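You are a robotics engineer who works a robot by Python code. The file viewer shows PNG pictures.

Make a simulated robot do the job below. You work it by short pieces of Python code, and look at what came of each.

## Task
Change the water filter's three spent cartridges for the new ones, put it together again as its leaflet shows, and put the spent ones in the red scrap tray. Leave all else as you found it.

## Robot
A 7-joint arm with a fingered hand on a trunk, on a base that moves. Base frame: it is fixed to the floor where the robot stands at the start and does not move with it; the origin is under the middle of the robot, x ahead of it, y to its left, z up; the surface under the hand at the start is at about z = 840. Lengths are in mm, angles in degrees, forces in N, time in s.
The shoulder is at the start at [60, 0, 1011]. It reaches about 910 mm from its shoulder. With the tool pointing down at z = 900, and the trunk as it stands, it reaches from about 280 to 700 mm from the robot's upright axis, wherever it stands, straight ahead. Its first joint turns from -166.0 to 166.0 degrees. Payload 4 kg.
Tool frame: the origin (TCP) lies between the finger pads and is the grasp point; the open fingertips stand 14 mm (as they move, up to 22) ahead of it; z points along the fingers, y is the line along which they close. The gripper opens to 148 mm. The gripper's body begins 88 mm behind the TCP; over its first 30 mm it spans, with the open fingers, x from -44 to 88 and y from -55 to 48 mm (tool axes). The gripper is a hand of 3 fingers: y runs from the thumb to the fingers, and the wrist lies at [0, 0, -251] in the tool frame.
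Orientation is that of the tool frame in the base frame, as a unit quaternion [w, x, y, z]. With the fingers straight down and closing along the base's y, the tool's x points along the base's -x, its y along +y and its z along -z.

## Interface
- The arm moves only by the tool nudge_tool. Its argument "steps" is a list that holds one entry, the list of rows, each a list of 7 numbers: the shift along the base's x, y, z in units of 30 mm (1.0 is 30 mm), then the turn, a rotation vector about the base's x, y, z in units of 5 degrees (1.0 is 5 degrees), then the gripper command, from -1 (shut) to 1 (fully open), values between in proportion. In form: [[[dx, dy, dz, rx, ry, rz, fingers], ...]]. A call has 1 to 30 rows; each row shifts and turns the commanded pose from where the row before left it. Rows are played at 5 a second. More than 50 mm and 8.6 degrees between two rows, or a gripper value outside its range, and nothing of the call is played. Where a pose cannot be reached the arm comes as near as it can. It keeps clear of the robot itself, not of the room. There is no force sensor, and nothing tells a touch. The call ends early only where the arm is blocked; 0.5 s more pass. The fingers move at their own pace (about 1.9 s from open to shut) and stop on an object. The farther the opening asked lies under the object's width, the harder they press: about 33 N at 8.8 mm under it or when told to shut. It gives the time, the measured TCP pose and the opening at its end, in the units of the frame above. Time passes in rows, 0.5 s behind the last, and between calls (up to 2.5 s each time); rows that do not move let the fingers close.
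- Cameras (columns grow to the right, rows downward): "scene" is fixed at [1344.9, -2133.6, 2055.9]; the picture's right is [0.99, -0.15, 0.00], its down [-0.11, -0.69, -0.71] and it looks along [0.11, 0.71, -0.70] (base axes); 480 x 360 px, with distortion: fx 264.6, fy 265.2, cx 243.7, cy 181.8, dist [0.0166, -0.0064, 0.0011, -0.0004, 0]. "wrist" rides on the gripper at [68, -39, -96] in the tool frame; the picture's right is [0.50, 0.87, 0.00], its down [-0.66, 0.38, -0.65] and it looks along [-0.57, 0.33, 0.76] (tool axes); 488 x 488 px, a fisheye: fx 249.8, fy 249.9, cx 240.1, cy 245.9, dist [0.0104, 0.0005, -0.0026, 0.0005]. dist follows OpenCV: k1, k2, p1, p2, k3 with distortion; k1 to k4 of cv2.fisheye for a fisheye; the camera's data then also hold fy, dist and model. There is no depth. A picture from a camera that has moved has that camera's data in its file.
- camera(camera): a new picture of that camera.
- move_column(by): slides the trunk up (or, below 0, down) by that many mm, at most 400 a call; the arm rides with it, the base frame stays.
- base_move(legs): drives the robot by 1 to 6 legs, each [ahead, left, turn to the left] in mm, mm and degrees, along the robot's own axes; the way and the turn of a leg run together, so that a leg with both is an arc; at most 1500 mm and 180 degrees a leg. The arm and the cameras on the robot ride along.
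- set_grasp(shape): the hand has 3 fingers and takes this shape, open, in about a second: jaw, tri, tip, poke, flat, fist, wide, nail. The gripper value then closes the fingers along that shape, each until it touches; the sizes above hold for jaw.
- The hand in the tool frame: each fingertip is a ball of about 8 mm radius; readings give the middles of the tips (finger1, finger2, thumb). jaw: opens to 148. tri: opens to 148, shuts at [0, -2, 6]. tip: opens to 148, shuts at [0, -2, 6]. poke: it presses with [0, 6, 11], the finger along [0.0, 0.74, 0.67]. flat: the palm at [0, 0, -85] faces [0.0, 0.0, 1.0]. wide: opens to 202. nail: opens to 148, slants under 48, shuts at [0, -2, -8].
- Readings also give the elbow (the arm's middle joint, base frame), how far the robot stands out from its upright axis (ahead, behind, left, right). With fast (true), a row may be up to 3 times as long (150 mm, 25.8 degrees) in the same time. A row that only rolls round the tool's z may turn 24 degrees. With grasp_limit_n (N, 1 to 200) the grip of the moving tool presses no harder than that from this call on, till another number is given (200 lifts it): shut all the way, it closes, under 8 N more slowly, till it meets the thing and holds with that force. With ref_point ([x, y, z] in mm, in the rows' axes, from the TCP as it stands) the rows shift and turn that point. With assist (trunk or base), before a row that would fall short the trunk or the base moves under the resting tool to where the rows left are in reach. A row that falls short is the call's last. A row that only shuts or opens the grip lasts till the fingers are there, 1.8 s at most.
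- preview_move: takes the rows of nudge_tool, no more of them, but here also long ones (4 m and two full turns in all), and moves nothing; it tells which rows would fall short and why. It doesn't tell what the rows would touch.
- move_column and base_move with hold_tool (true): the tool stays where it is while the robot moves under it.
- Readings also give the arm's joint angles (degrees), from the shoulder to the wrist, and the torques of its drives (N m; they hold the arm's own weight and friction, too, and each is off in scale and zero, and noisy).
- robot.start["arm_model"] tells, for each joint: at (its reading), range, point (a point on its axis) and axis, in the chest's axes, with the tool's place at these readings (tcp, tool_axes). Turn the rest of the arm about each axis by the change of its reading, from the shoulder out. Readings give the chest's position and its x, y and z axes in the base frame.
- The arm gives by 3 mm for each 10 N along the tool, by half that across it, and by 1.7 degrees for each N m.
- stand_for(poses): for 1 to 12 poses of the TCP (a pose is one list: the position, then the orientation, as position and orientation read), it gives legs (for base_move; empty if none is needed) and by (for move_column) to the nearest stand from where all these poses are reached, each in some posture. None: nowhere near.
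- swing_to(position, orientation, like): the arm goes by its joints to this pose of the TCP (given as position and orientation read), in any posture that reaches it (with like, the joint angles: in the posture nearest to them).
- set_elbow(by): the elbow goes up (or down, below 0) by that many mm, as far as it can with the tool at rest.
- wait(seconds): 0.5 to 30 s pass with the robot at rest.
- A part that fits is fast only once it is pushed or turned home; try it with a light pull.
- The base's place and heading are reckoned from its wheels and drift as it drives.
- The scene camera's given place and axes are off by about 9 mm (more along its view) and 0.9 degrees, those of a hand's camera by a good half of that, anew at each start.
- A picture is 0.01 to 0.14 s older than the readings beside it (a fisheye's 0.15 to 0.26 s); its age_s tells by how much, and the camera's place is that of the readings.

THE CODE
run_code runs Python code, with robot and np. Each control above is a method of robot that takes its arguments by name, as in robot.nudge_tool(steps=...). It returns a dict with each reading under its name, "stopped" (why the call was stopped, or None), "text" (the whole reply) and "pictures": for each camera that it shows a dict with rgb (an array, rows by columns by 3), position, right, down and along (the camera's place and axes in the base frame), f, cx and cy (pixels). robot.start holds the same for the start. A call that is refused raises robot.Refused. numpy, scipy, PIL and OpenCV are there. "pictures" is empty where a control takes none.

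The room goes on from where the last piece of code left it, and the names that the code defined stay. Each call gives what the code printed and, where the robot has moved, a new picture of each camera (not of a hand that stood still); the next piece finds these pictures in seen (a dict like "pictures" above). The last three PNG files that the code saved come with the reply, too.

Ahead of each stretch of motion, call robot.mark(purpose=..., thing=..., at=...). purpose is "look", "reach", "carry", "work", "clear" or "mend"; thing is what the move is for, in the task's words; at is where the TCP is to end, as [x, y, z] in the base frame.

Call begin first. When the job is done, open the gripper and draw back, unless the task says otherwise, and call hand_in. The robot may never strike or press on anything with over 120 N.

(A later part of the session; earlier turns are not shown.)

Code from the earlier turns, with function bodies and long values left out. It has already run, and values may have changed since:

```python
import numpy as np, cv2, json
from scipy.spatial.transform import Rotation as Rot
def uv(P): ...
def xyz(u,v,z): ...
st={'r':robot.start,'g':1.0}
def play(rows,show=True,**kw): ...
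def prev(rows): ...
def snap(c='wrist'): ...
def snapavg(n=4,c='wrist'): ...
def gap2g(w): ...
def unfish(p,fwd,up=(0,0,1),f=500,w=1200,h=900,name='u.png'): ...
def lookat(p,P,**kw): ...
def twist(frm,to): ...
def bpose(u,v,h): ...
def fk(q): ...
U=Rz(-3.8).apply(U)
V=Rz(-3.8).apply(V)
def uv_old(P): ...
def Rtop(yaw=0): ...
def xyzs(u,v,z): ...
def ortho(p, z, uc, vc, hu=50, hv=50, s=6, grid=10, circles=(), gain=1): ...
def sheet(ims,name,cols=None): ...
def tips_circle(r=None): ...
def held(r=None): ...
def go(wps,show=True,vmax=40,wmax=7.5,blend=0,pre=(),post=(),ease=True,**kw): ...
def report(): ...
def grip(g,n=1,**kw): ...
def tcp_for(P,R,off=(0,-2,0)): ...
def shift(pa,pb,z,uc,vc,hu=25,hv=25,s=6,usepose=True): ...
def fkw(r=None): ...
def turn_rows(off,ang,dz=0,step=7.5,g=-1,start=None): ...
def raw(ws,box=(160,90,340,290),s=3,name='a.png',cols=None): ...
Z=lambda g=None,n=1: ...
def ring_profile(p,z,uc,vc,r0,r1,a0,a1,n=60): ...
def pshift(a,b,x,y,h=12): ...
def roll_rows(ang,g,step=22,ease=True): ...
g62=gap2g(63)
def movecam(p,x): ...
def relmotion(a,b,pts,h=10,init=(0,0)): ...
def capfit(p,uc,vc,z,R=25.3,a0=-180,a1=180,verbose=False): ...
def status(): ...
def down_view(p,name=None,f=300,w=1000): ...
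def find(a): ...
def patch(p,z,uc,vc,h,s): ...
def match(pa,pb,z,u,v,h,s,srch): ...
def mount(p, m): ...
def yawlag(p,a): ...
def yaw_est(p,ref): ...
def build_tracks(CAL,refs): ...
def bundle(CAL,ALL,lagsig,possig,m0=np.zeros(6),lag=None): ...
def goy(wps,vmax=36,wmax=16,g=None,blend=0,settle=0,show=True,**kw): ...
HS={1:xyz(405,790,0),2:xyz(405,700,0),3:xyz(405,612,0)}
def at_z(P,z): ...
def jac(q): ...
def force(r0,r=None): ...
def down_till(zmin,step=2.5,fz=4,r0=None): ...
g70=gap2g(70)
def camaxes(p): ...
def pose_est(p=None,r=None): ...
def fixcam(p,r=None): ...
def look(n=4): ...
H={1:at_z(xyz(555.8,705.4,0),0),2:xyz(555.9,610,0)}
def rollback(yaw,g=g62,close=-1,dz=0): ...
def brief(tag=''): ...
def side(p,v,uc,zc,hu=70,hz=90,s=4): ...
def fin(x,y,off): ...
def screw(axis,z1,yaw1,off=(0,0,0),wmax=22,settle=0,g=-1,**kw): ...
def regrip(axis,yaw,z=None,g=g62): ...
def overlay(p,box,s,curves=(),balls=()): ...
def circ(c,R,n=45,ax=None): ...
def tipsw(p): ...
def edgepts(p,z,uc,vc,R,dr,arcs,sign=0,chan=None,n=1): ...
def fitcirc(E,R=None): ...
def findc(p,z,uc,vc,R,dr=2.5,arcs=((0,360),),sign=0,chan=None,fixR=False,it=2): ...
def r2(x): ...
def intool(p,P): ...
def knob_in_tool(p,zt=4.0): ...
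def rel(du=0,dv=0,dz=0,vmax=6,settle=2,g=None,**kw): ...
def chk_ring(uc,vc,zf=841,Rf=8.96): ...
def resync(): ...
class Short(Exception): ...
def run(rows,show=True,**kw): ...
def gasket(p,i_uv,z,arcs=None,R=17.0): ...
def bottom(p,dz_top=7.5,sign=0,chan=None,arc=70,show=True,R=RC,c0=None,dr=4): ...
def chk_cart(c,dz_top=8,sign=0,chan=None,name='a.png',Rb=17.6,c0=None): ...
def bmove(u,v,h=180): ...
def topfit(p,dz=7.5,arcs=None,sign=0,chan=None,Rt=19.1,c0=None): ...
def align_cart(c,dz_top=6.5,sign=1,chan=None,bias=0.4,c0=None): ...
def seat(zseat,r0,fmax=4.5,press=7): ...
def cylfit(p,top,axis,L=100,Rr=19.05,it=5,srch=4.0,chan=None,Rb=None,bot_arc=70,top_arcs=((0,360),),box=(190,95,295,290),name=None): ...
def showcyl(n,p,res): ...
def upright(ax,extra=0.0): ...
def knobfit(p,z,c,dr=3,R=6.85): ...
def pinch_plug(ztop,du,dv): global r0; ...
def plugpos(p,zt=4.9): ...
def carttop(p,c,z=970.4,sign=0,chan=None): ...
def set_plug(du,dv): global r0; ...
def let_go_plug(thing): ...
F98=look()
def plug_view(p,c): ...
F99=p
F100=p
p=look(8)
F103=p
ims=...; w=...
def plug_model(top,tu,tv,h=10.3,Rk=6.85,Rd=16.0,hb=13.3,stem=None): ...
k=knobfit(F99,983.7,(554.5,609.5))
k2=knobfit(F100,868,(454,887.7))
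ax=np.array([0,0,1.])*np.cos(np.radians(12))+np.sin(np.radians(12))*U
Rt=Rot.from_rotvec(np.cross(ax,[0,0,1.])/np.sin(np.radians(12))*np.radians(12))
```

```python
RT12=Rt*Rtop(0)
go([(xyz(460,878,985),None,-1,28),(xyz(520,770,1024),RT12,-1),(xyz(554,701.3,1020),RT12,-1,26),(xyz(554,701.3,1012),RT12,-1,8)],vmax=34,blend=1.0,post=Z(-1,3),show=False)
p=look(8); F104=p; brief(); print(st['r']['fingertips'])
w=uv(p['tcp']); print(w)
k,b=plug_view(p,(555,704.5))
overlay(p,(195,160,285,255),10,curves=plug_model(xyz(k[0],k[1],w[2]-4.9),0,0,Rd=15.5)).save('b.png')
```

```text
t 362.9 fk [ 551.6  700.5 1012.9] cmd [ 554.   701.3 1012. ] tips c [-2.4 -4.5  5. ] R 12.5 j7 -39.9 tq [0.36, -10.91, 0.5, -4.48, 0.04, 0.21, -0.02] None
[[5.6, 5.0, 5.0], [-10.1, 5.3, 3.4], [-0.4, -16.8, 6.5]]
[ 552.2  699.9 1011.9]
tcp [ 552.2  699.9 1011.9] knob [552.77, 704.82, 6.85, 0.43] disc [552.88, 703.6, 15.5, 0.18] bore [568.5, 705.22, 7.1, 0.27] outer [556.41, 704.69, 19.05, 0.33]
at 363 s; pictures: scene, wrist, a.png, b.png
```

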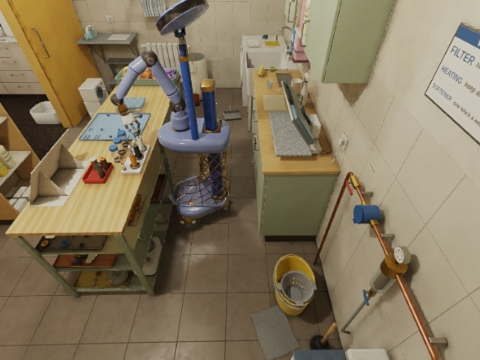

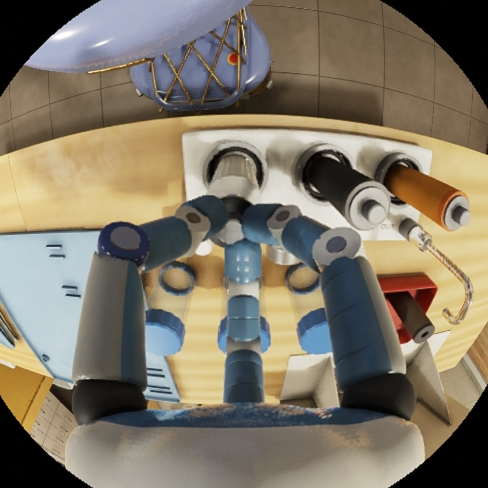

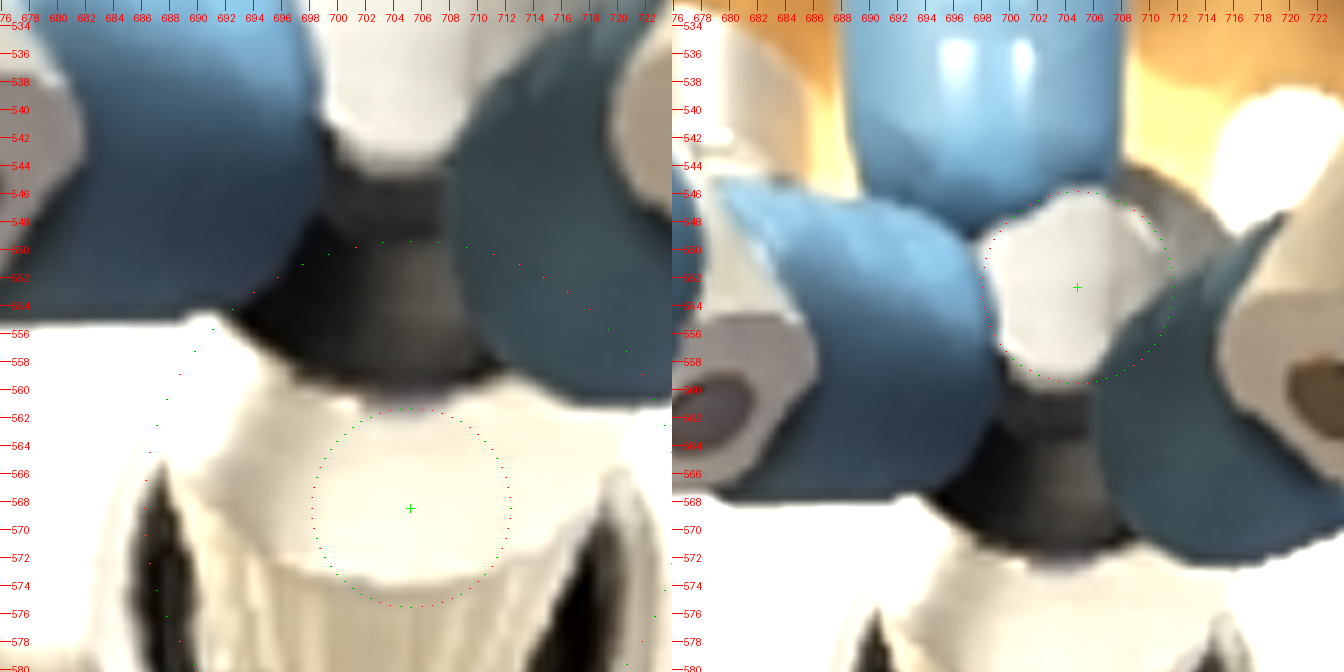

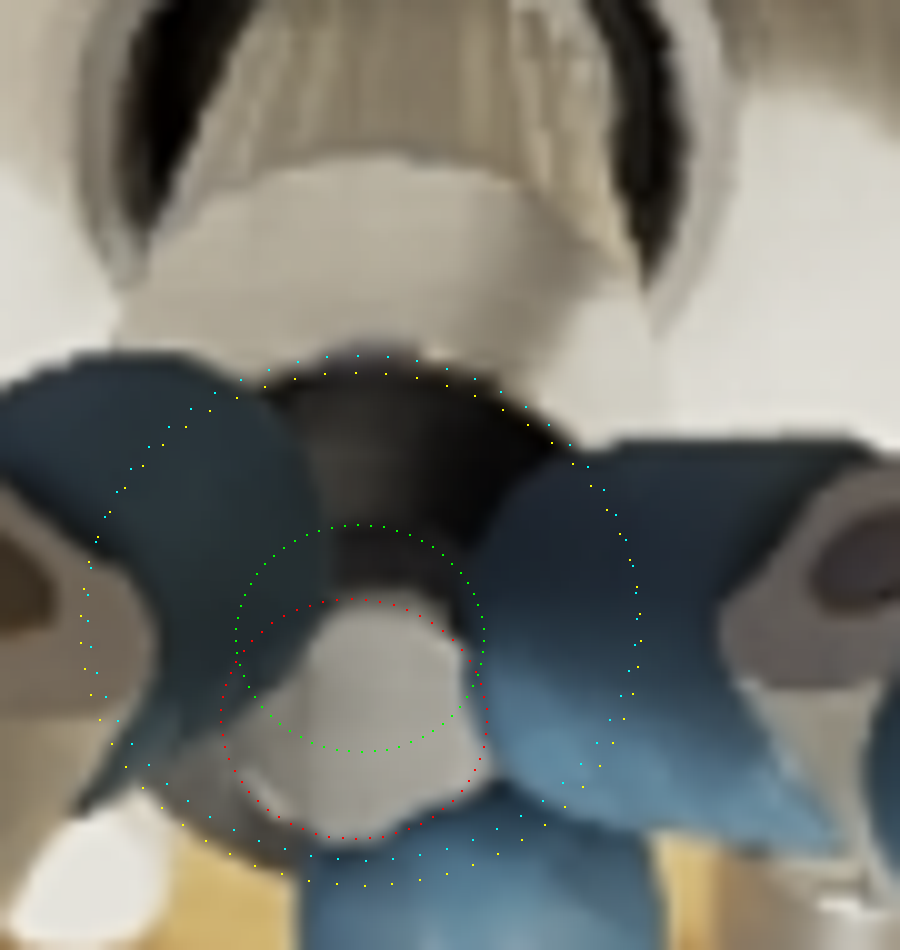

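```python
rel(2.7,0.5,-7,vmax=4,settle=1); r0=st['r']; brief(); print(st['r']['fingertips'])
rel(0,0,-6,vmax=3,settle=1); F=force(r0)[0]; brief(); print(F, st['r']['fingertips'])
if F[2]<4: down_till(st['cmd'][0][2]-10,2,3.5,r0)
p=look(8); F105=p; brief(); print(st['r']['fingertips'], uv(p['tcp']))
overlay(p,(190,150,290,260),9,curves=plug_model(xyz(555,704.7,983.7),0,0,Rd=15.5)).save('b.png')
```

```text
t 363.8 fk [ 554.8  700.8 1006.1] cmd [ 556.7  701.8 1005. ] tips c [-2.  -4.3  5.5] R 12.6 j7 -39.9 tq [0.35, -10.82, 0.39, -4.11, 0.04, 0.19, 0.0] None
[[6.9, 4.6, 6.6], [-10.1, 5.3, 3.4], [-0.4, -16.8, 6.5]]
 t 364.7 fk [ 554.4  700.4 1000.4] cmd [556.7 701.8 999. ] tips c [-2.  -4.3  5.5] R 12.6 j7 -39.9 tq [0.09, -10.81, 0.71, -4.34, 0.04, 0.22, 0.01] None
[ 0.2  0.9 -0.4] [[6.9, 4.6, 6.6], [-10.1, 5.3, 3.4], [-0.4, -16.8, 6.5]]
  cmd 997.0 fk [555.6 700.8 998. ] F [ 0.2  0.7 -0.2] M [-0.2, 0.05, -0.06]
  cmd 995.0 fk [555.2 700.7 996.1] F [-0.8  1.1 -0.6] M [-0.29, -0.24, -0.01]
  cmd 993.0 fk [555.2 700.6 994.4] F [0.3 0.7 0.1] M [-0.22, 0.05, -0.04]
  cmd 991.0 fk [555.3 700.  992.2] F [-0.6  0.4 -0.3] M [-0.19, -0.17, -0.0]
  cmd 989.0 fk [555.9 699.7 990.8] F [-1.4 -0.   0.7] M [-0.1, -0.28, -0.0]
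 t 367.3 fk [555.9 699.7 990.8] cmd [556.7 701.8 989. ] tips c [-2.  -4.3  5.5] R 12.6 j7 -39.7 tq [0.22, -10.75, 0.67, -3.52, -0.02, 0.24, 0.02] None
[[6.9, 4.6, 6.6], [-10.1, 5.3, 3.4], [-0.4, -16.8, 6.5]] [556.9 698.8 990.2]
at 367 s; pictures: scene, wrist, b.png
```

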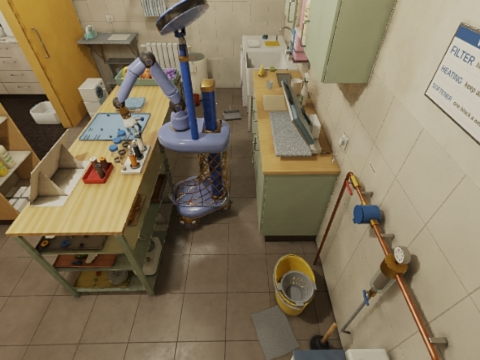

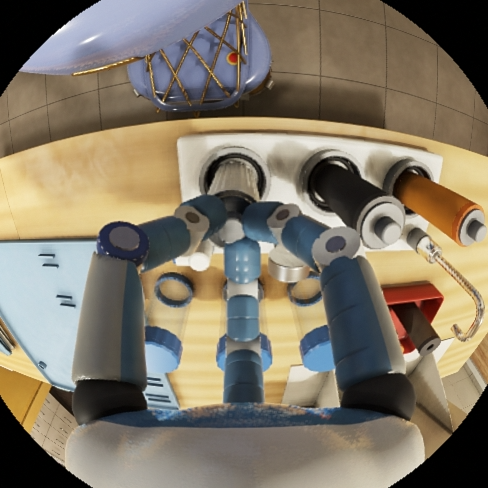

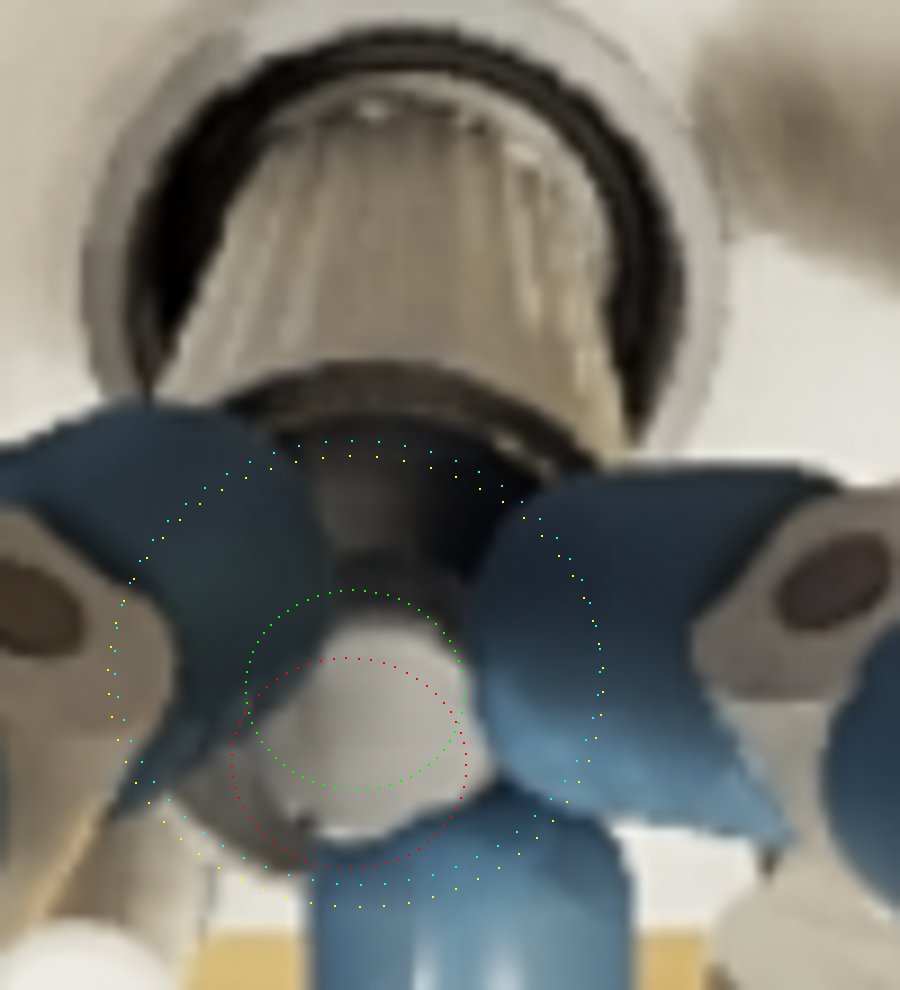

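```python
hit=down_till(st['cmd'][0][2]-4,2,3.0,r0); print(hit); brief()
robot.mark(purpose="clear",thing="first plug",at=[float(x) for x in st['cmd'][0]+[0,0,32]])
run([[0,0,1.5/30,0,0,0,-1],[0,0,0,0,0,0,gap2g(26)]],False); print(st['r']['fingertips'])
c=st['cmd'][0]
go([(c+[0,0,14],None,gap2g(28),8),(xyz(553,704,1022),Rtop(0),gap2g(34),12)],blend=.6,post=Z(gap2g(34),3),show=False); st['yaw']=0
p=look(8); F106=p; brief()
k=knobfit(p,983.7,(555,704.5)); print(k)
overlay(p,(200,150,280,230),10,curves=plug_model(xyz(k[0],k[1],983.7),0,0,Rd=15.5)).save('b.png')
```

```text
cmd 987.0 fk [555.1 699.8 989.8] F [0.3 0.1 4.9] M [-0.09, 0.08, -0.02]
True
 t 368.0 fk [555.1 699.8 989.8] cmd [556.7 701.8 987. ] tips c [-2.  -4.3  5.5] R 12.6 j7 -39.9 tq [0.39, -9.21, 0.38, -3.27, -0.08, -0.01, 0.0] None
[[12.5, 8.0, 4.5], [-14.9, 9.6, 2.7], [-0.2, -20.5, 6.2]]
 t 371.2 fk [ 551.6  702.9 1023.2] cmd [ 553.  704. 1022.] tips c [-0.   0.6  5.6] R 25.8 j7 -34.5 tq [0.32, -8.04, 0.31, -4.96, 0.0, 0.06, 0.02] None
[556.1 705.2   6.8   0.1]
at 371 s; pictures: scene, wrist, b.png
```

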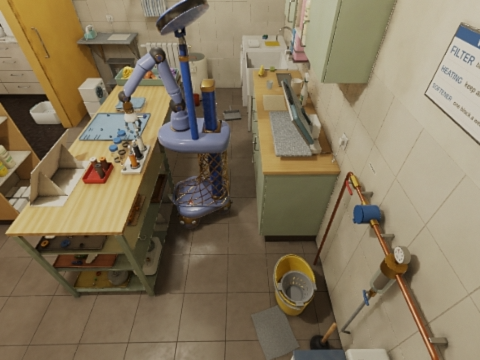

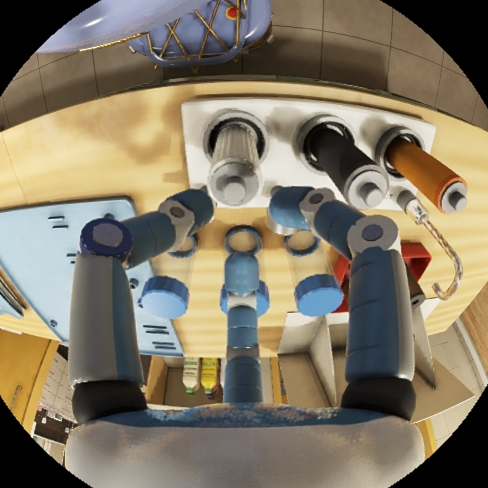

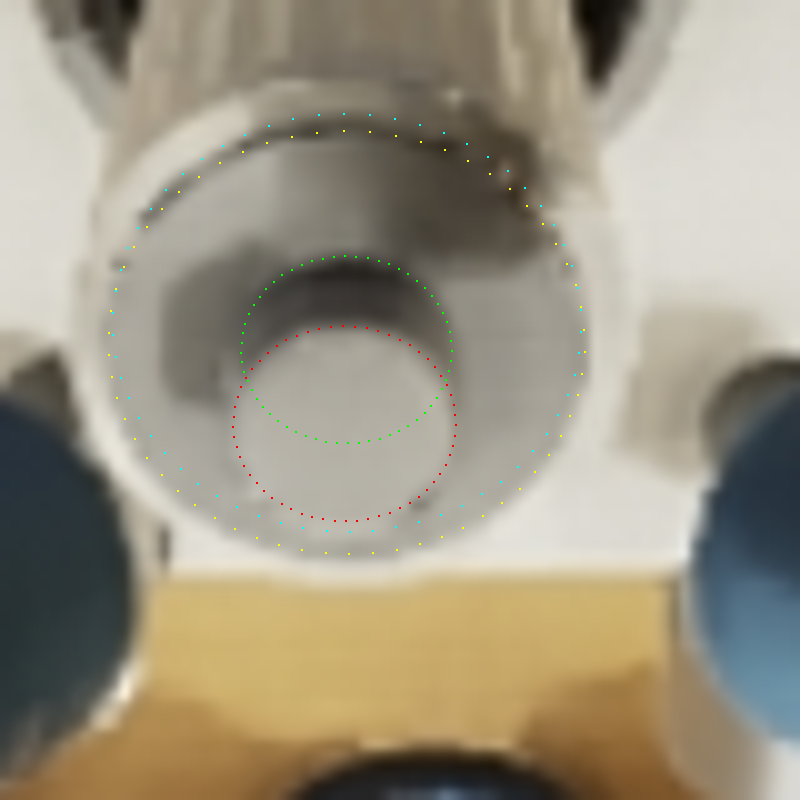

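```python
p=F106
sheet([ortho(p,957,404,700,45,135,5,10),ortho(p,840,404,700,45,135,5,10)],'a.png',1)
for c in [(404,791),(404,700),(404,613)]:
    print(c, r2(findc(p,957,c[0],c[1],27,dr=5,arcs=[(100,260)],it=3)))
print(H,HS)
```

```text
(404, 791) [401.29, 789.87, 27.59, 0.35]
(404, 700) [405.37, 696.63, 28.23, 0.51]
(404, 613) [404.14, 609.75, 28.0, 0.16]
{1: array([ 944.7, -516.4,    0. ]), 2: array([ 925.3, -609.8,    0. ]), 3: array([ 906.4, -702.3,    0. ])} {1: array([ 814.4, -402.8,    0. ]), 2: array([ 796. , -490.9,    0. ]), 3: array([ 778., -577.,    0.])}
at 371 s; pictures: a.png
```

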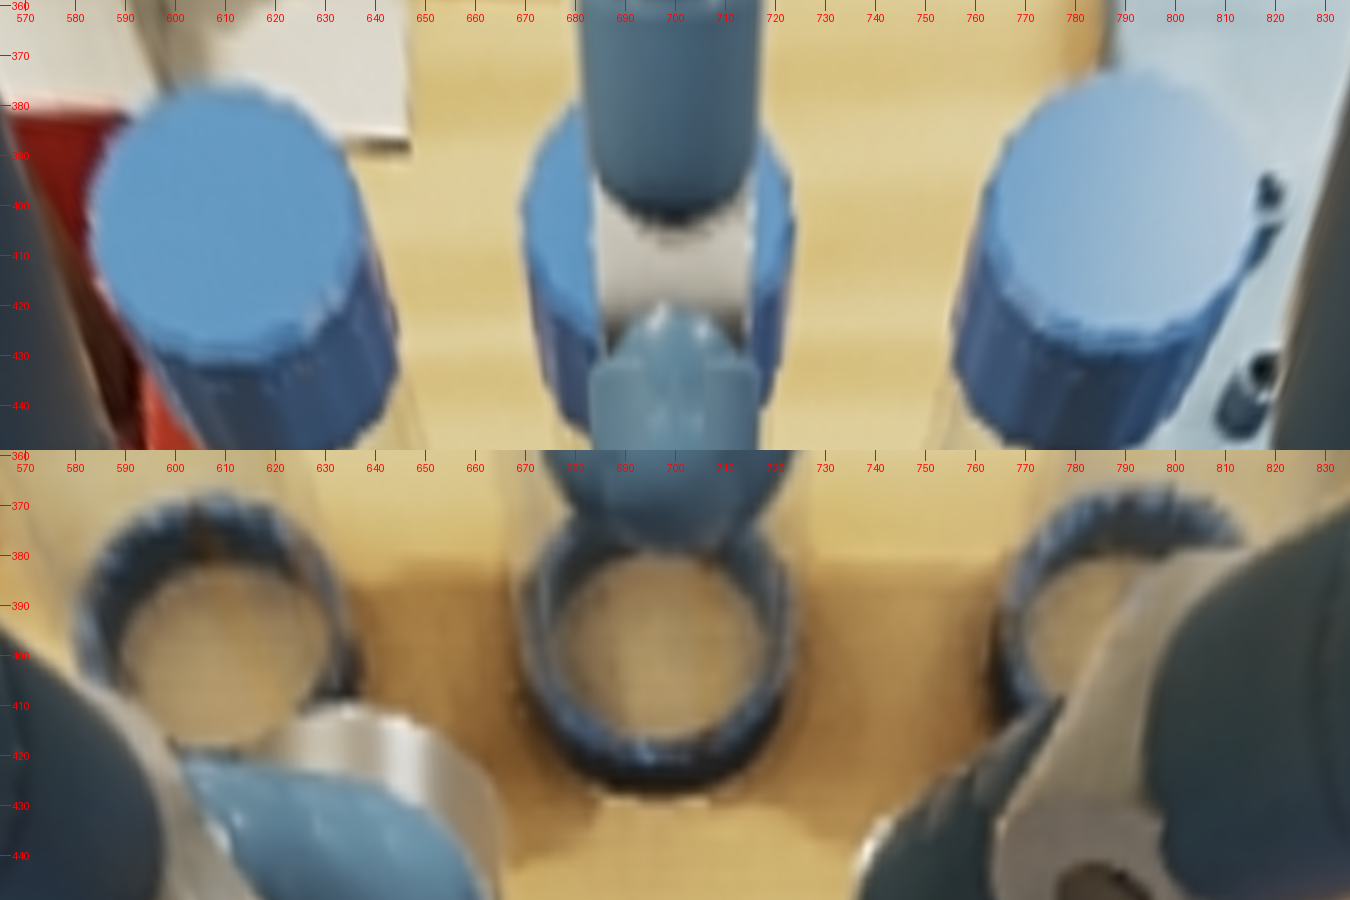

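```python
r=st['r']; print(r["joints allow a turn about the tool's z of"], r['joint angles'], r['trunk travel left (down, up)'])
am=robot.start['arm_model']; 
try: print([j['range'] for j in am['joints']])
except Exception as e: print(am)
goy([(xyz(470,760,1022),60,g70),(xyz(402,790,1005),90,g70),(xyz(402,790,985),90,g70,14)],vmax=30,blend=1,preview=True)
```

```text
[210.0, -140.0] [-18.9, 4.9, 6.9, 131.2, -0.3, 44.3, -34.5] [-583.0, 7.0]
{'at': [-5.08, -10.86, -7.14, 112.73, -1.37, 78.06, -91.64], 'range': [[-164.0, 164.0], [-84.0, 118.0], [-147.0, 147.0], [2.0, 147.0], [-164.0, 164.0], [-115.0, 115.0], [-172.0, 172.0]], 'point': [[60.0, -0.1, -161.7], [60.0, -0.1, 0.2], [41.1, -1.8, 99.4], [32.7, -7.1, 337.6], [141.4, -11.1, 351.9], [356.5, -17.3, 306.3], [356.5, -17.3, 236.3]], 'axis': [[0.0, 0.0001, -1.0], [-0.0885, 0.9961, 0.0001], [-0.1876, -0.0167, 0.9821], [0.0338, 0.9992, 0.0235], [0.9779, -0.0282, -0.2071], [0.0288, 0.9996, 0.0001], [-0.0002, 0.0001, -1.0]], 'slides': [False, False, False, False, False, False, False], 'tcp': [356.4, -17.3, 55.6], 'tool_axes': [[-1.0, 0.0002, 0.0002], [0.0002, 1.0, 0.0001], [-0.0002, 0.0001, -1.0]]}
9 rows: every row is in reach
fingertips at the last pose, as now bent (base frame): [[835.0, -397.0, 981.0], [806.0, -430.0, 980.0], [792.0, -388.0, 980.0]]
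at 371 s; pictures: scene, wrist
```

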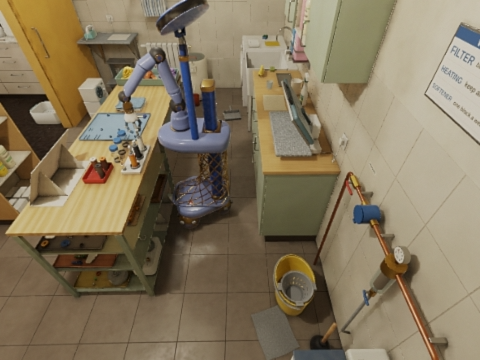

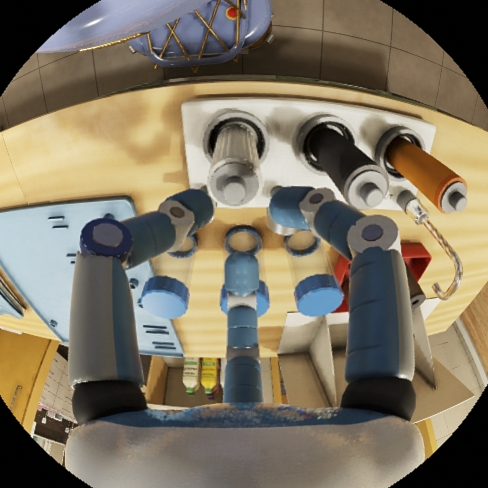

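```python
robot.mark(purpose="reach",thing="first housing",at=[float(x) for x in xyz(402,790,953)])
goy([(xyz(470,755,1024),18,g70),(xyz(402,790,1008),30,g70,26),(xyz(402,790,984),30,g70,14)],vmax=32,blend=1,settle=3,show=False)
p=look(8); F107=p; brief(); w=uv(p['tcp']); print(w)
def capfit(p,c,z=957,R=27.0):
    cp=uv(p['position']); a=np.degrees(np.arctan2(cp[1]-c[1],cp[0]-c[0]))
    return findc(p,z,c[0],c[1],R,dr=4,arcs=[(a+75,a+160),(a+200,a+285)],it=3)
c=capfit(p,(402,790)); print(c)
sheet([ortho(p,957,402,790,45,45,7,5,circles=[c[:3]]),ortho(p,840,402,790,45,45,7,5,circles=[(c[0],c[1],24.5)])],'a.png')
```

```text
t 373.7 fk [400.5 790.7 986.6] cmd [402. 790. 984.] tips c [ 0.1 -0.6  5.6] R 42.6 j7 -82.9 tq [0.0, -14.9, 0.41, -4.79, -0.06, 0.0, 0.04] None
[401.  789.7 986. ]
[403.5 789.7  27.4   0.3]
at 374 s; pictures: scene, wrist, a.png
```

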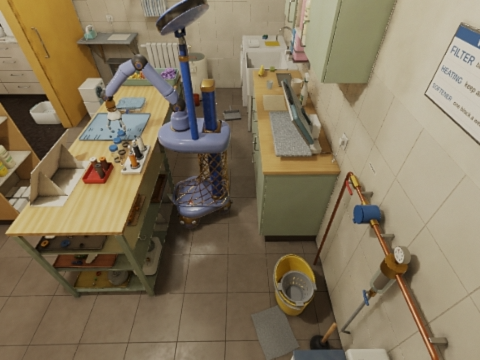

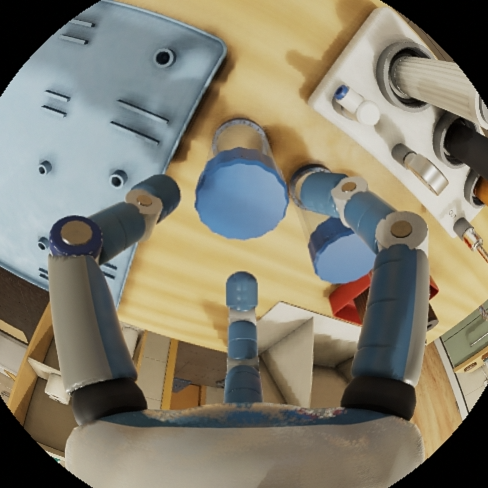

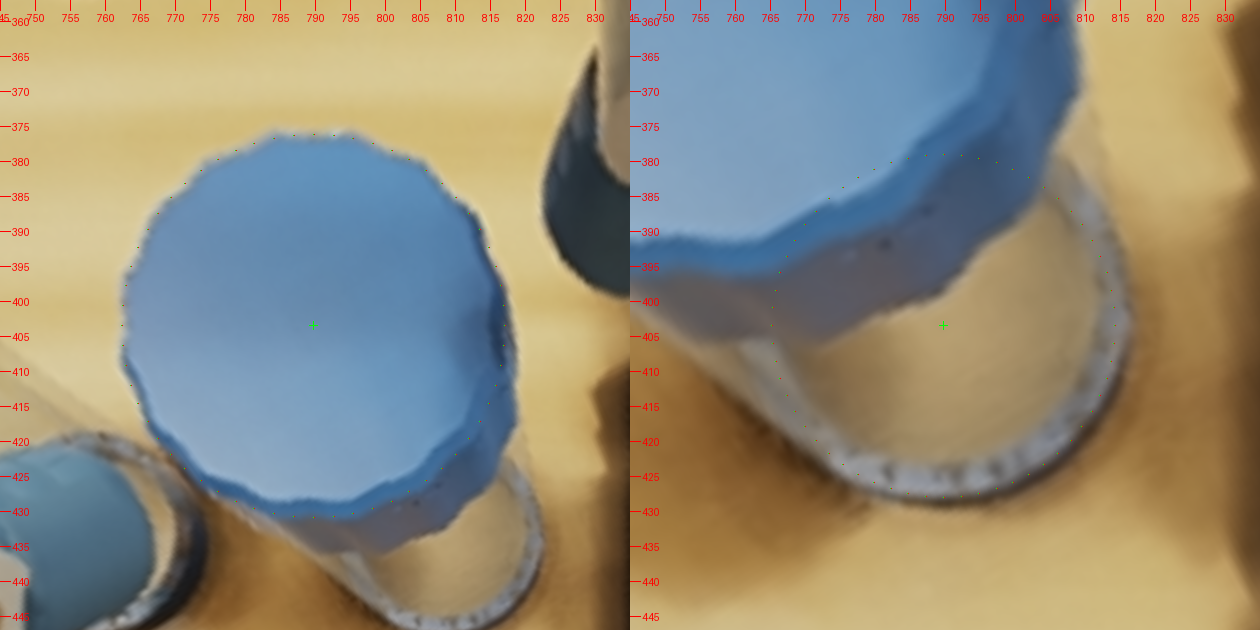

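```python
c0=st['cmd'][0]
goy([(c0+2.2*U+[0,0,-14],None,g70,10),(c0+2.2*U+[0,0,-33],None,g62,10)],settle=1,show=False); r0=st['r']; brief()
p=look(6); c=capfit(p,(403.5,789.7)); print(uv(p['tcp']),c)
d=c[:2]-uv(p['tcp'])[:2]
if np.linalg.norm(d)<1.8:
    grip(-1,2,grasp_limit_n=25,show=False); brief('grip'); print(st['r']['fingertips'],force(r0))
    p=look(6); c=capfit(p,(403.5,789.7)); print(uv(p['tcp']),c)
F108=p
sheet([ortho(p,957,402,790,45,45,7,5,circles=[c[:3]]),ortho(p,840,402,790,45,45,7,5,circles=[(c[0],c[1],25.5)])],'a.png')
```

```text
t 375.1 fk [402.8 790.4 953.3] cmd [404.2 790.  951. ] tips c [-1.1 -0.3  6.1] R 38.4 j7 -82.6 tq [0.16, -15.36, 0.52, -4.26, -0.04, -0.02, 0.02] None
[403.4 789.1 952.8] [404.8 790.3  26.9   0.3]
at 375 s; pictures: scene, wrist, a.png
```

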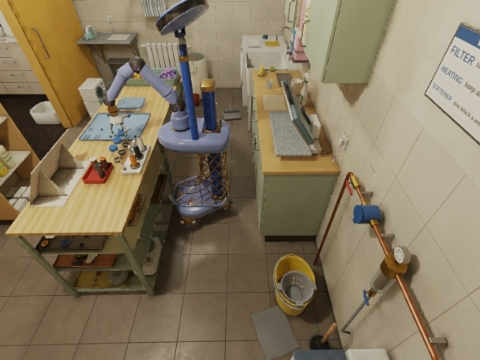

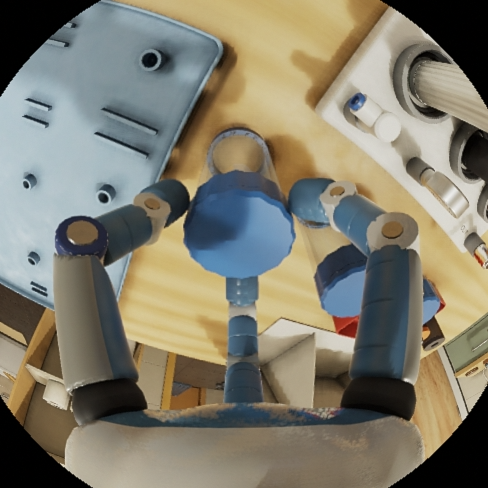

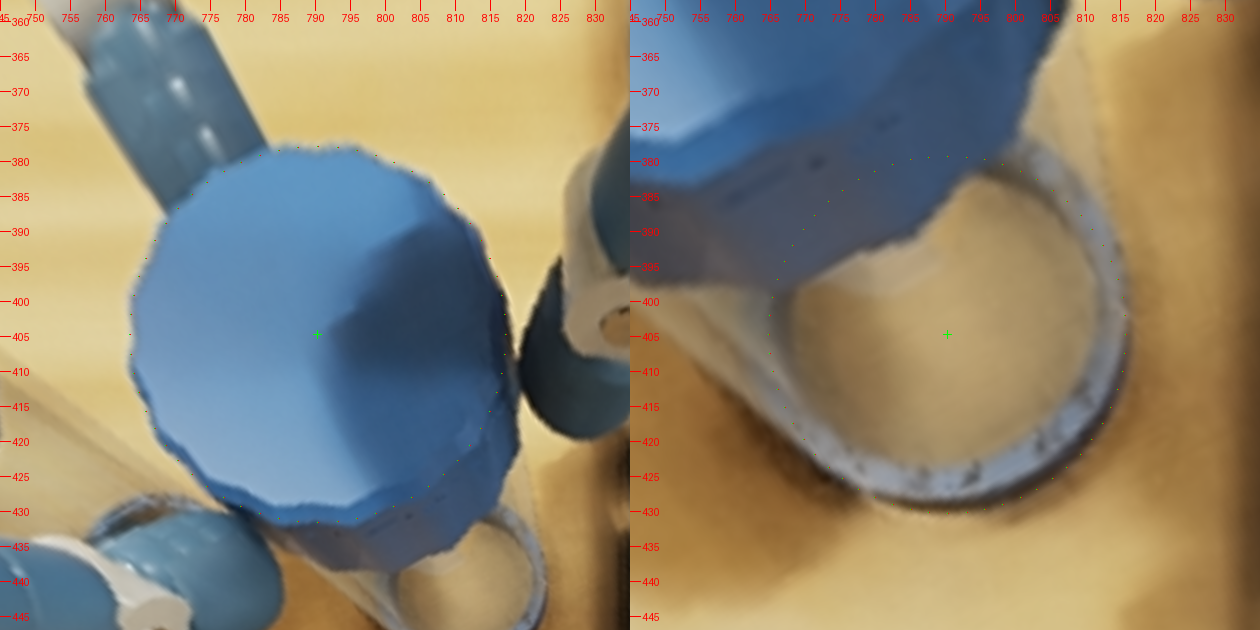

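```python
def ringfit(p,z,c,R=25.3,half=62,dr=3.5):
    cp=uv(p['position']); a=np.degrees(np.arctan2(cp[1]-c[1],cp[0]-c[0]))
    return findc(p,z,c[0],c[1],R,dr=dr,arcs=[(a-half,a+half)],sign=1,fixR=True,it=3)
print('before',ringfit(F108,840,(404.5,790.3)),uv(F108['tcp']))
grip(-1,2,grasp_limit_n=25,show=False); brief('grip'); print(st['r']['fingertips'],force(r0))
p=look(6); F109=p; print('gripped',uv(p['tcp']),capfit(p,(404,790)),ringfit(p,840,(404.5,790.3)))
robot.mark(purpose="carry",thing="first housing",at=[float(x) for x in xyz(555,704.5,994)])
c0=st['cmd'][0]
goy([(c0+[0,0,10],None,-1,6),(c0+[0,0,45],None,-1,18)],settle=2,show=False); brief(); print(st['r']['fingertips'],force(r0))
p=look(6); F110=p; w=uv(p['tcp']); dz=w[2]-uv(F109['tcp'])[2]
c=capfit(p,w[:2],957+dz); g_=ringfit(p,840+dz,w[:2]); print(w,c,g_)
sheet([ortho(p,957+dz,w[0],w[1],45,45,7,5,circles=[c[:3]]),ortho(p,840+dz,w[0],w[1],45,45,7,5,circles=[g_[:3]])],'a.png')
```

```text
before [405.  791.   25.3   0.2] [403.4 789.1 952.8]
grip t 376.3 fk [403.3 789.7 952.9] cmd [404.2 790.  951. ] tips c [1.4 0.1 5.8] R 32.3 j7 -82.6 tq [0.14, -15.26, 0.56, -4.79, -0.02, 0.02, 0.01] None
[[29.3, 16.4, 6.0], [-26.8, 15.8, 6.3], [0.1, -32.2, 5.2]] (array([ 1.5,  0.2, -0.3]), array([-0. ,  0.4, -0. ]))
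gripped [403.8 788.7 952.5] [403.7 788.2  27.5   0.2] [404.8 788.9  25.3   0.2]
 t 377.8 fk [403.3 789.3 997.4] cmd [404.2 790.  996. ] tips c [1.4 0.1 5.8] R 32.3 j7 -82.6 tq [0.09, -14.31, 0.54, -5.56, -0.08, 0.09, 0.01] None
[[29.3, 16.4, 6.0], [-26.8, 15.8, 6.3], [0.1, -32.2, 5.2]] (array([4.8, 0.6, 0.1]), array([-0.2,  1.2, -0. ]))
[403.5 788.3 996.6] [403.5 787.4  27.5   0.2] [404.1 788.7  25.3   0.2]
at 378 s; pictures: scene, wrist, a.png
```

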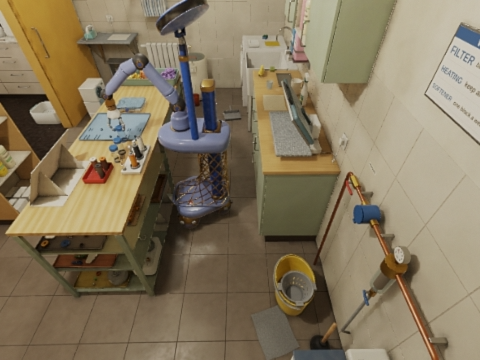

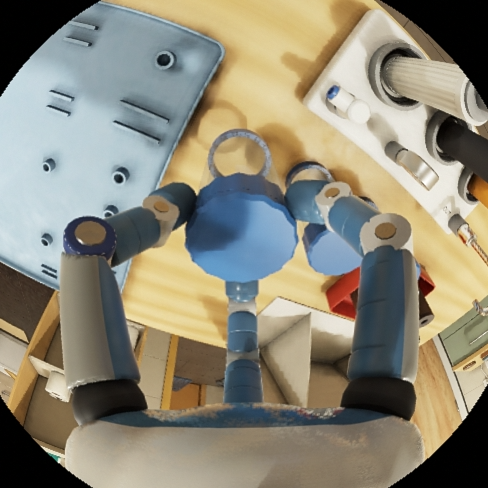

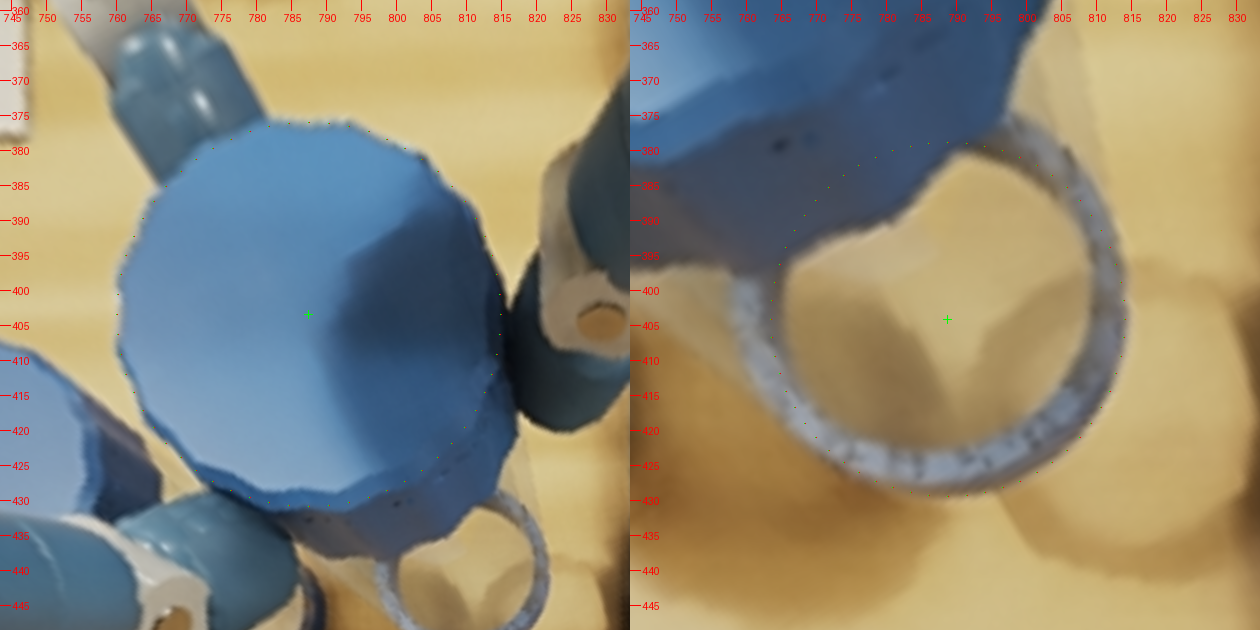

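```python
wps=[(xyz(412,785,1070),52,-1),(xyz(480,748,1122),92,-1),(xyz(555,704.5,1120),126,-1,28),(xyz(555,704.5,1092),126,-1,10)]
goy(wps,vmax=34,blend=1.0,preview=True)
goy(wps,vmax=34,blend=1.0,settle=3,show=False); brief(); print(st['r']['fingertips'])
p=look(8); F111=p; w=uv(p['tcp'])
c=capfit(p,w[:2],w[2]+4.5); g_=ringfit(p,w[2]-112.5,w[:2]); print(w,c,g_)
k=knobfit(p,983.7,(555,704.5)); print('knob',k)
sheet([ortho(p,w[2]-112.5,w[0],w[1],40,40,8,5,circles=[g_[:3]]),ortho(p,970.4,w[0],w[1],40,40,8,5,circles=[(555,704.5,19.05)]),ortho(p,877,w[0],w[1],40,40,8,5,circles=[(555,704.5,31)])],'a.png')
```

```text
12 rows: every row is in reach
fingertips at the last pose, as now bent (base frame): [[963.0, -492.0, 1086.0], [957.0, -548.0, 1086.0], [910.0, -517.0, 1087.0]]
 t 380.9 fk [ 553.3  704.2 1093.6] cmd [ 555.   704.5 1092. ] tips c [1.6 0.  5.6] R 32.3 j7 -161.6 tq [0.26, -7.28, 0.19, -5.96, -0.08, -0.01, 0.01] None
[[29.6, 16.0, 6.5], [-26.6, 15.8, 5.2], [0.1, -32.2, 5.2]]
[ 553.8  703.3 1093.2] [554.8 703.1  27.6   0.3] [553.1 704.   25.3   0.2]
knob [557.  704.6   6.8   0.1]
at 381 s; pictures: scene, wrist, a.png
```

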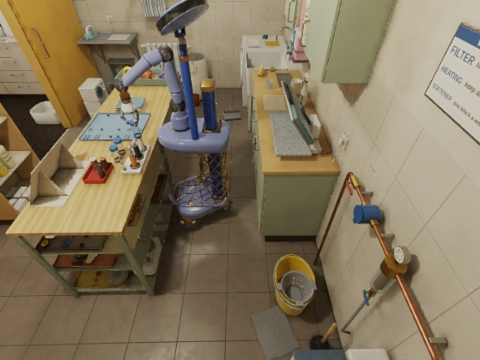

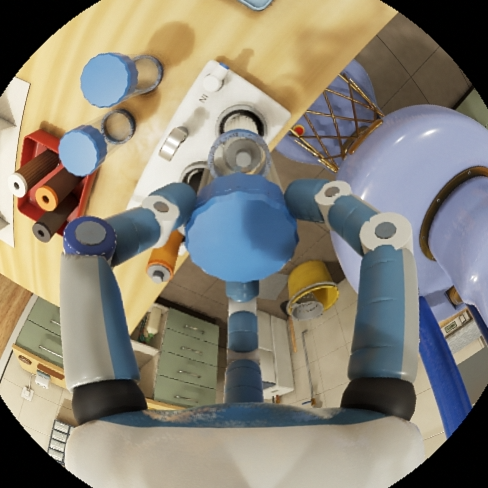

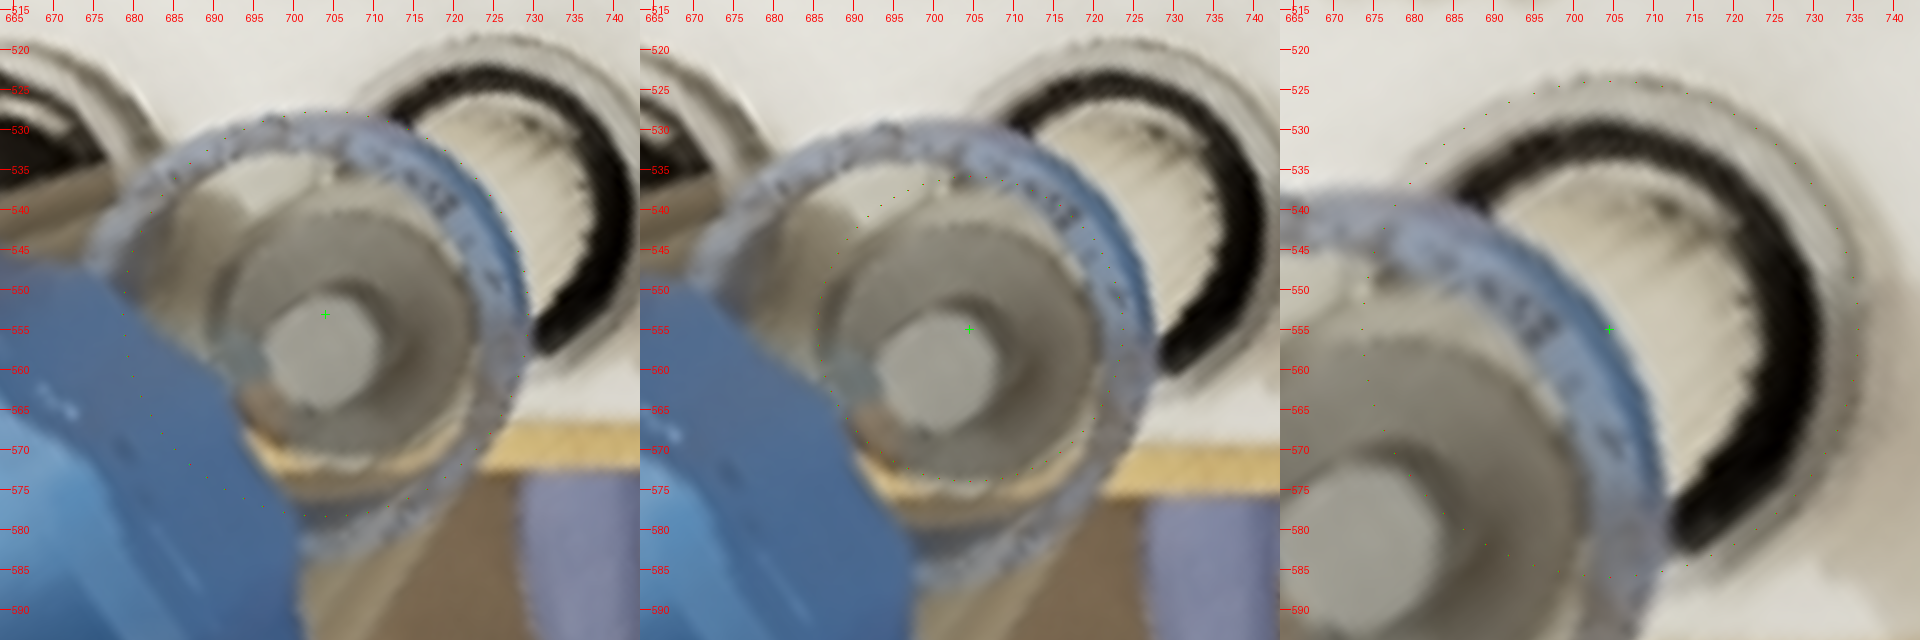

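```python
def tilt(p):
    z=p['R'].apply([0,0,1.]); return np.round(np.degrees([z@U,z@V]),2)
print(tilt(F111),tilt(F110),tilt(F109))
c0=st['cmd'][0]
goy([(c0+3.3*U+.8*V+[0,0,-4],None,-1,5),(c0+3.3*U+.8*V+[0,0,-8],None,-1,5)],settle=1,show=False); r0=st['r']; brief()
rel(0,0,-10,vmax=5,settle=0); F=force(r0)[0]; brief(); print(F)
if F[2]<3.5:
    rel(-1.6,0,-68,vmax=14,settle=3); brief(); print(force(r0))
p=look(8); F112=p; w=uv(p['tcp'])
c=capfit(p,w[:2],w[2]+4.5); g_=ringfit(p,w[2]-112.5,w[:2]); print(w,c,g_,tilt(p))
sheet([ortho(p,w[2]-112.5,w[0],w[1],40,40,8,5,circles=[g_[:3]]),ortho(p,877,w[0],w[1],40,40,8,5,circles=[(554.5,704.8,31)])],'a.png')
```

```text
[-0.1  0.4] [ 0.2 -0.2] [ 0.2 -0.2]
 t 381.9 fk [ 557.4  705.1 1085.5] cmd [ 558.3  705.3 1084. ] tips c [1.6 0.  5.6] R 32.3 j7 -161.4 tq [0.02, -6.61, 0.27, -5.68, -0.09, -0.07, 0.03] None
 t 382.7 fk [ 557.4  703.8 1074.9] cmd [ 558.3  705.3 1074. ] tips c [1.6 0.  5.6] R 32.3 j7 -160.8 tq [0.0, -7.62, 0.27, -5.53, -0.03, -0.04, 0.01] None
[-2.1 -0.9 -1.5]
 t 384.6 fk [ 554.5  704.4 1008.1] cmd [ 556.7  705.3 1006. ] tips c [ 1.5 -0.   5.5] R 32.2 j7 -156.5 tq [0.28, -9.18, 0.48, -4.75, -0.04, 0.0, -0.01] None
(array([-6. , -3. , -4.8]), array([ 0.8, -1.3, -0. ]))
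[ 555.7  703.9 1007.1] [556.3 703.9  27.7   0.3] [529.9 742.6  25.3   0.3] [-0.1  0.4]
at 385 s; pictures: scene, wrist, a.png
```

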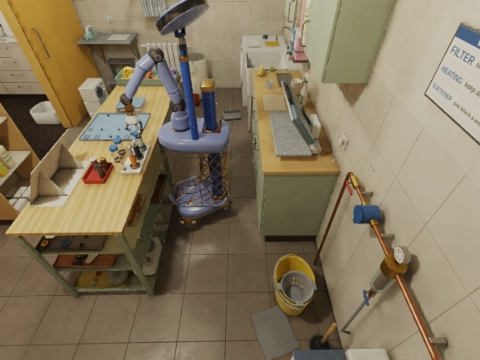

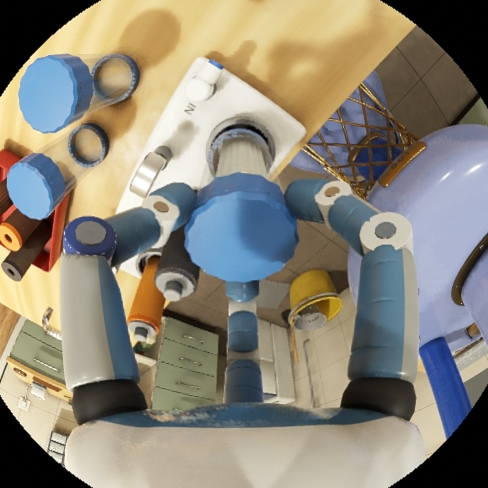

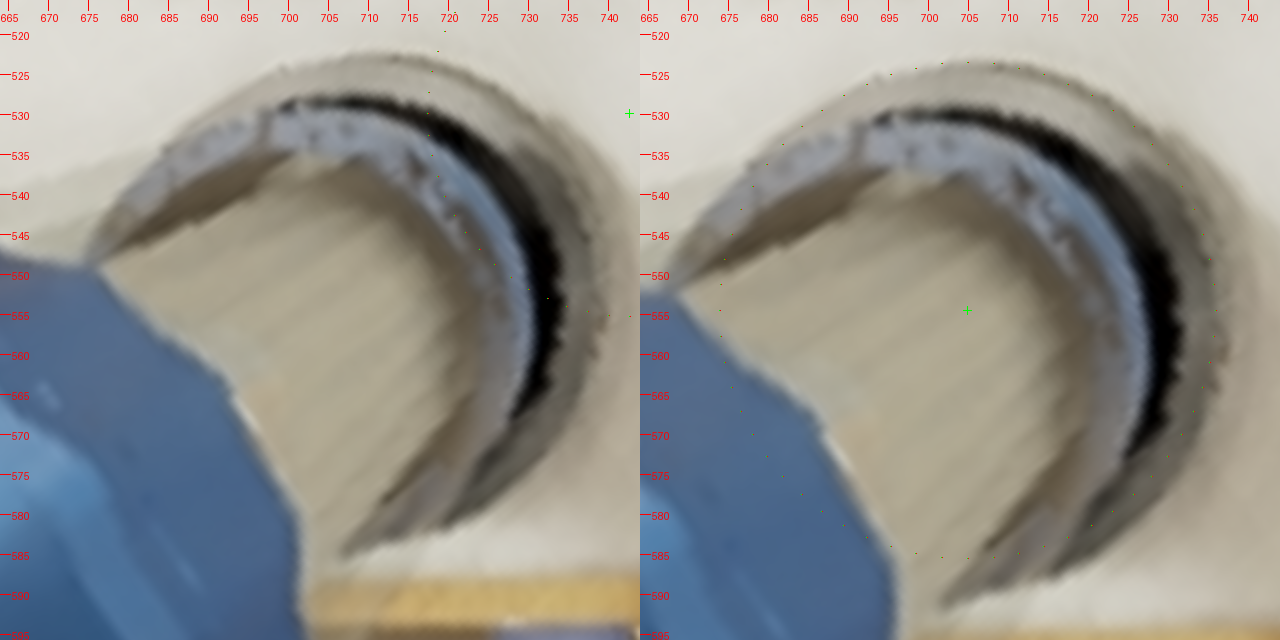

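```python
r0=st['r']
rel(-0.5,0,-9,vmax=5,settle=0); print(force(r0)[0]); brief()
hit=down_till(988,2,4,r0); print(hit); brief(); print(st['r']['fingertips'])
p=look(8); F113=p; w=uv(p['tcp'])
c=capfit(p,w[:2],w[2]+4.5); print(w,c,tilt(p))
sheet([ortho(p,w[2]-112.5,w[0],w[1],40,40,8,5,circles=[(554.5,704.8,25.3)]),ortho(p,877,w[0],w[1],40,40,8,5,circles=[(554.5,704.8,31)])],'a.png')
```

```text
[1.3 1.2 1.9]
 t 385.7 fk [554.1 704.3 998.9] cmd [556.2 705.3 997. ] tips c [ 1.5 -0.   5.5] R 32.2 j7 -155.6 tq [-0.01, -8.53, 0.49, -4.9, -0.13, -0.1, 0.03] None
  cmd 995.0 fk [554.2 704.1 996.9] F [0.2 0.8 1.5] M [-0.28, -0.07, 0.06]
  cmd 993.0 fk [555.2 704.1 994.7] F [-1.   0.5 -0.2] M [-0.11, -0.27, 0.01]
  cmd 991.0 fk [554.3 704.6 993.2] F [1.3 0.2 0.4] M [-0.03, 0.19, -0.01]
  cmd 989.0 fk [554.6 704.  991.2] F [2.2 0.1 3.5] M [-0.19, -0.0, 0.03]
  cmd 988.0 fk [555.5 704.8 990.3] F [1.3 1.6 7.5] M [-0.46, -0.09, 0.05]
True
 t 387.9 fk [555.5 704.8 990.3] cmd [556.2 705.3 988. ] tips c [ 1.2 -0.1  5.1] R 32.1 j7 -154.9 tq [-0.05, -7.22, 0.62, -3.9, -0.18, -0.33, 0.05] None
[[28.4, 16.9, 4.8], [-26.6, 15.8, 5.2], [0.1, -32.2, 5.2]]
[556.  703.6 989.9] [557.5 703.1  27.7   0.2] [-0.1  0.4]
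at 388 s; pictures: scene, wrist, a.png
```

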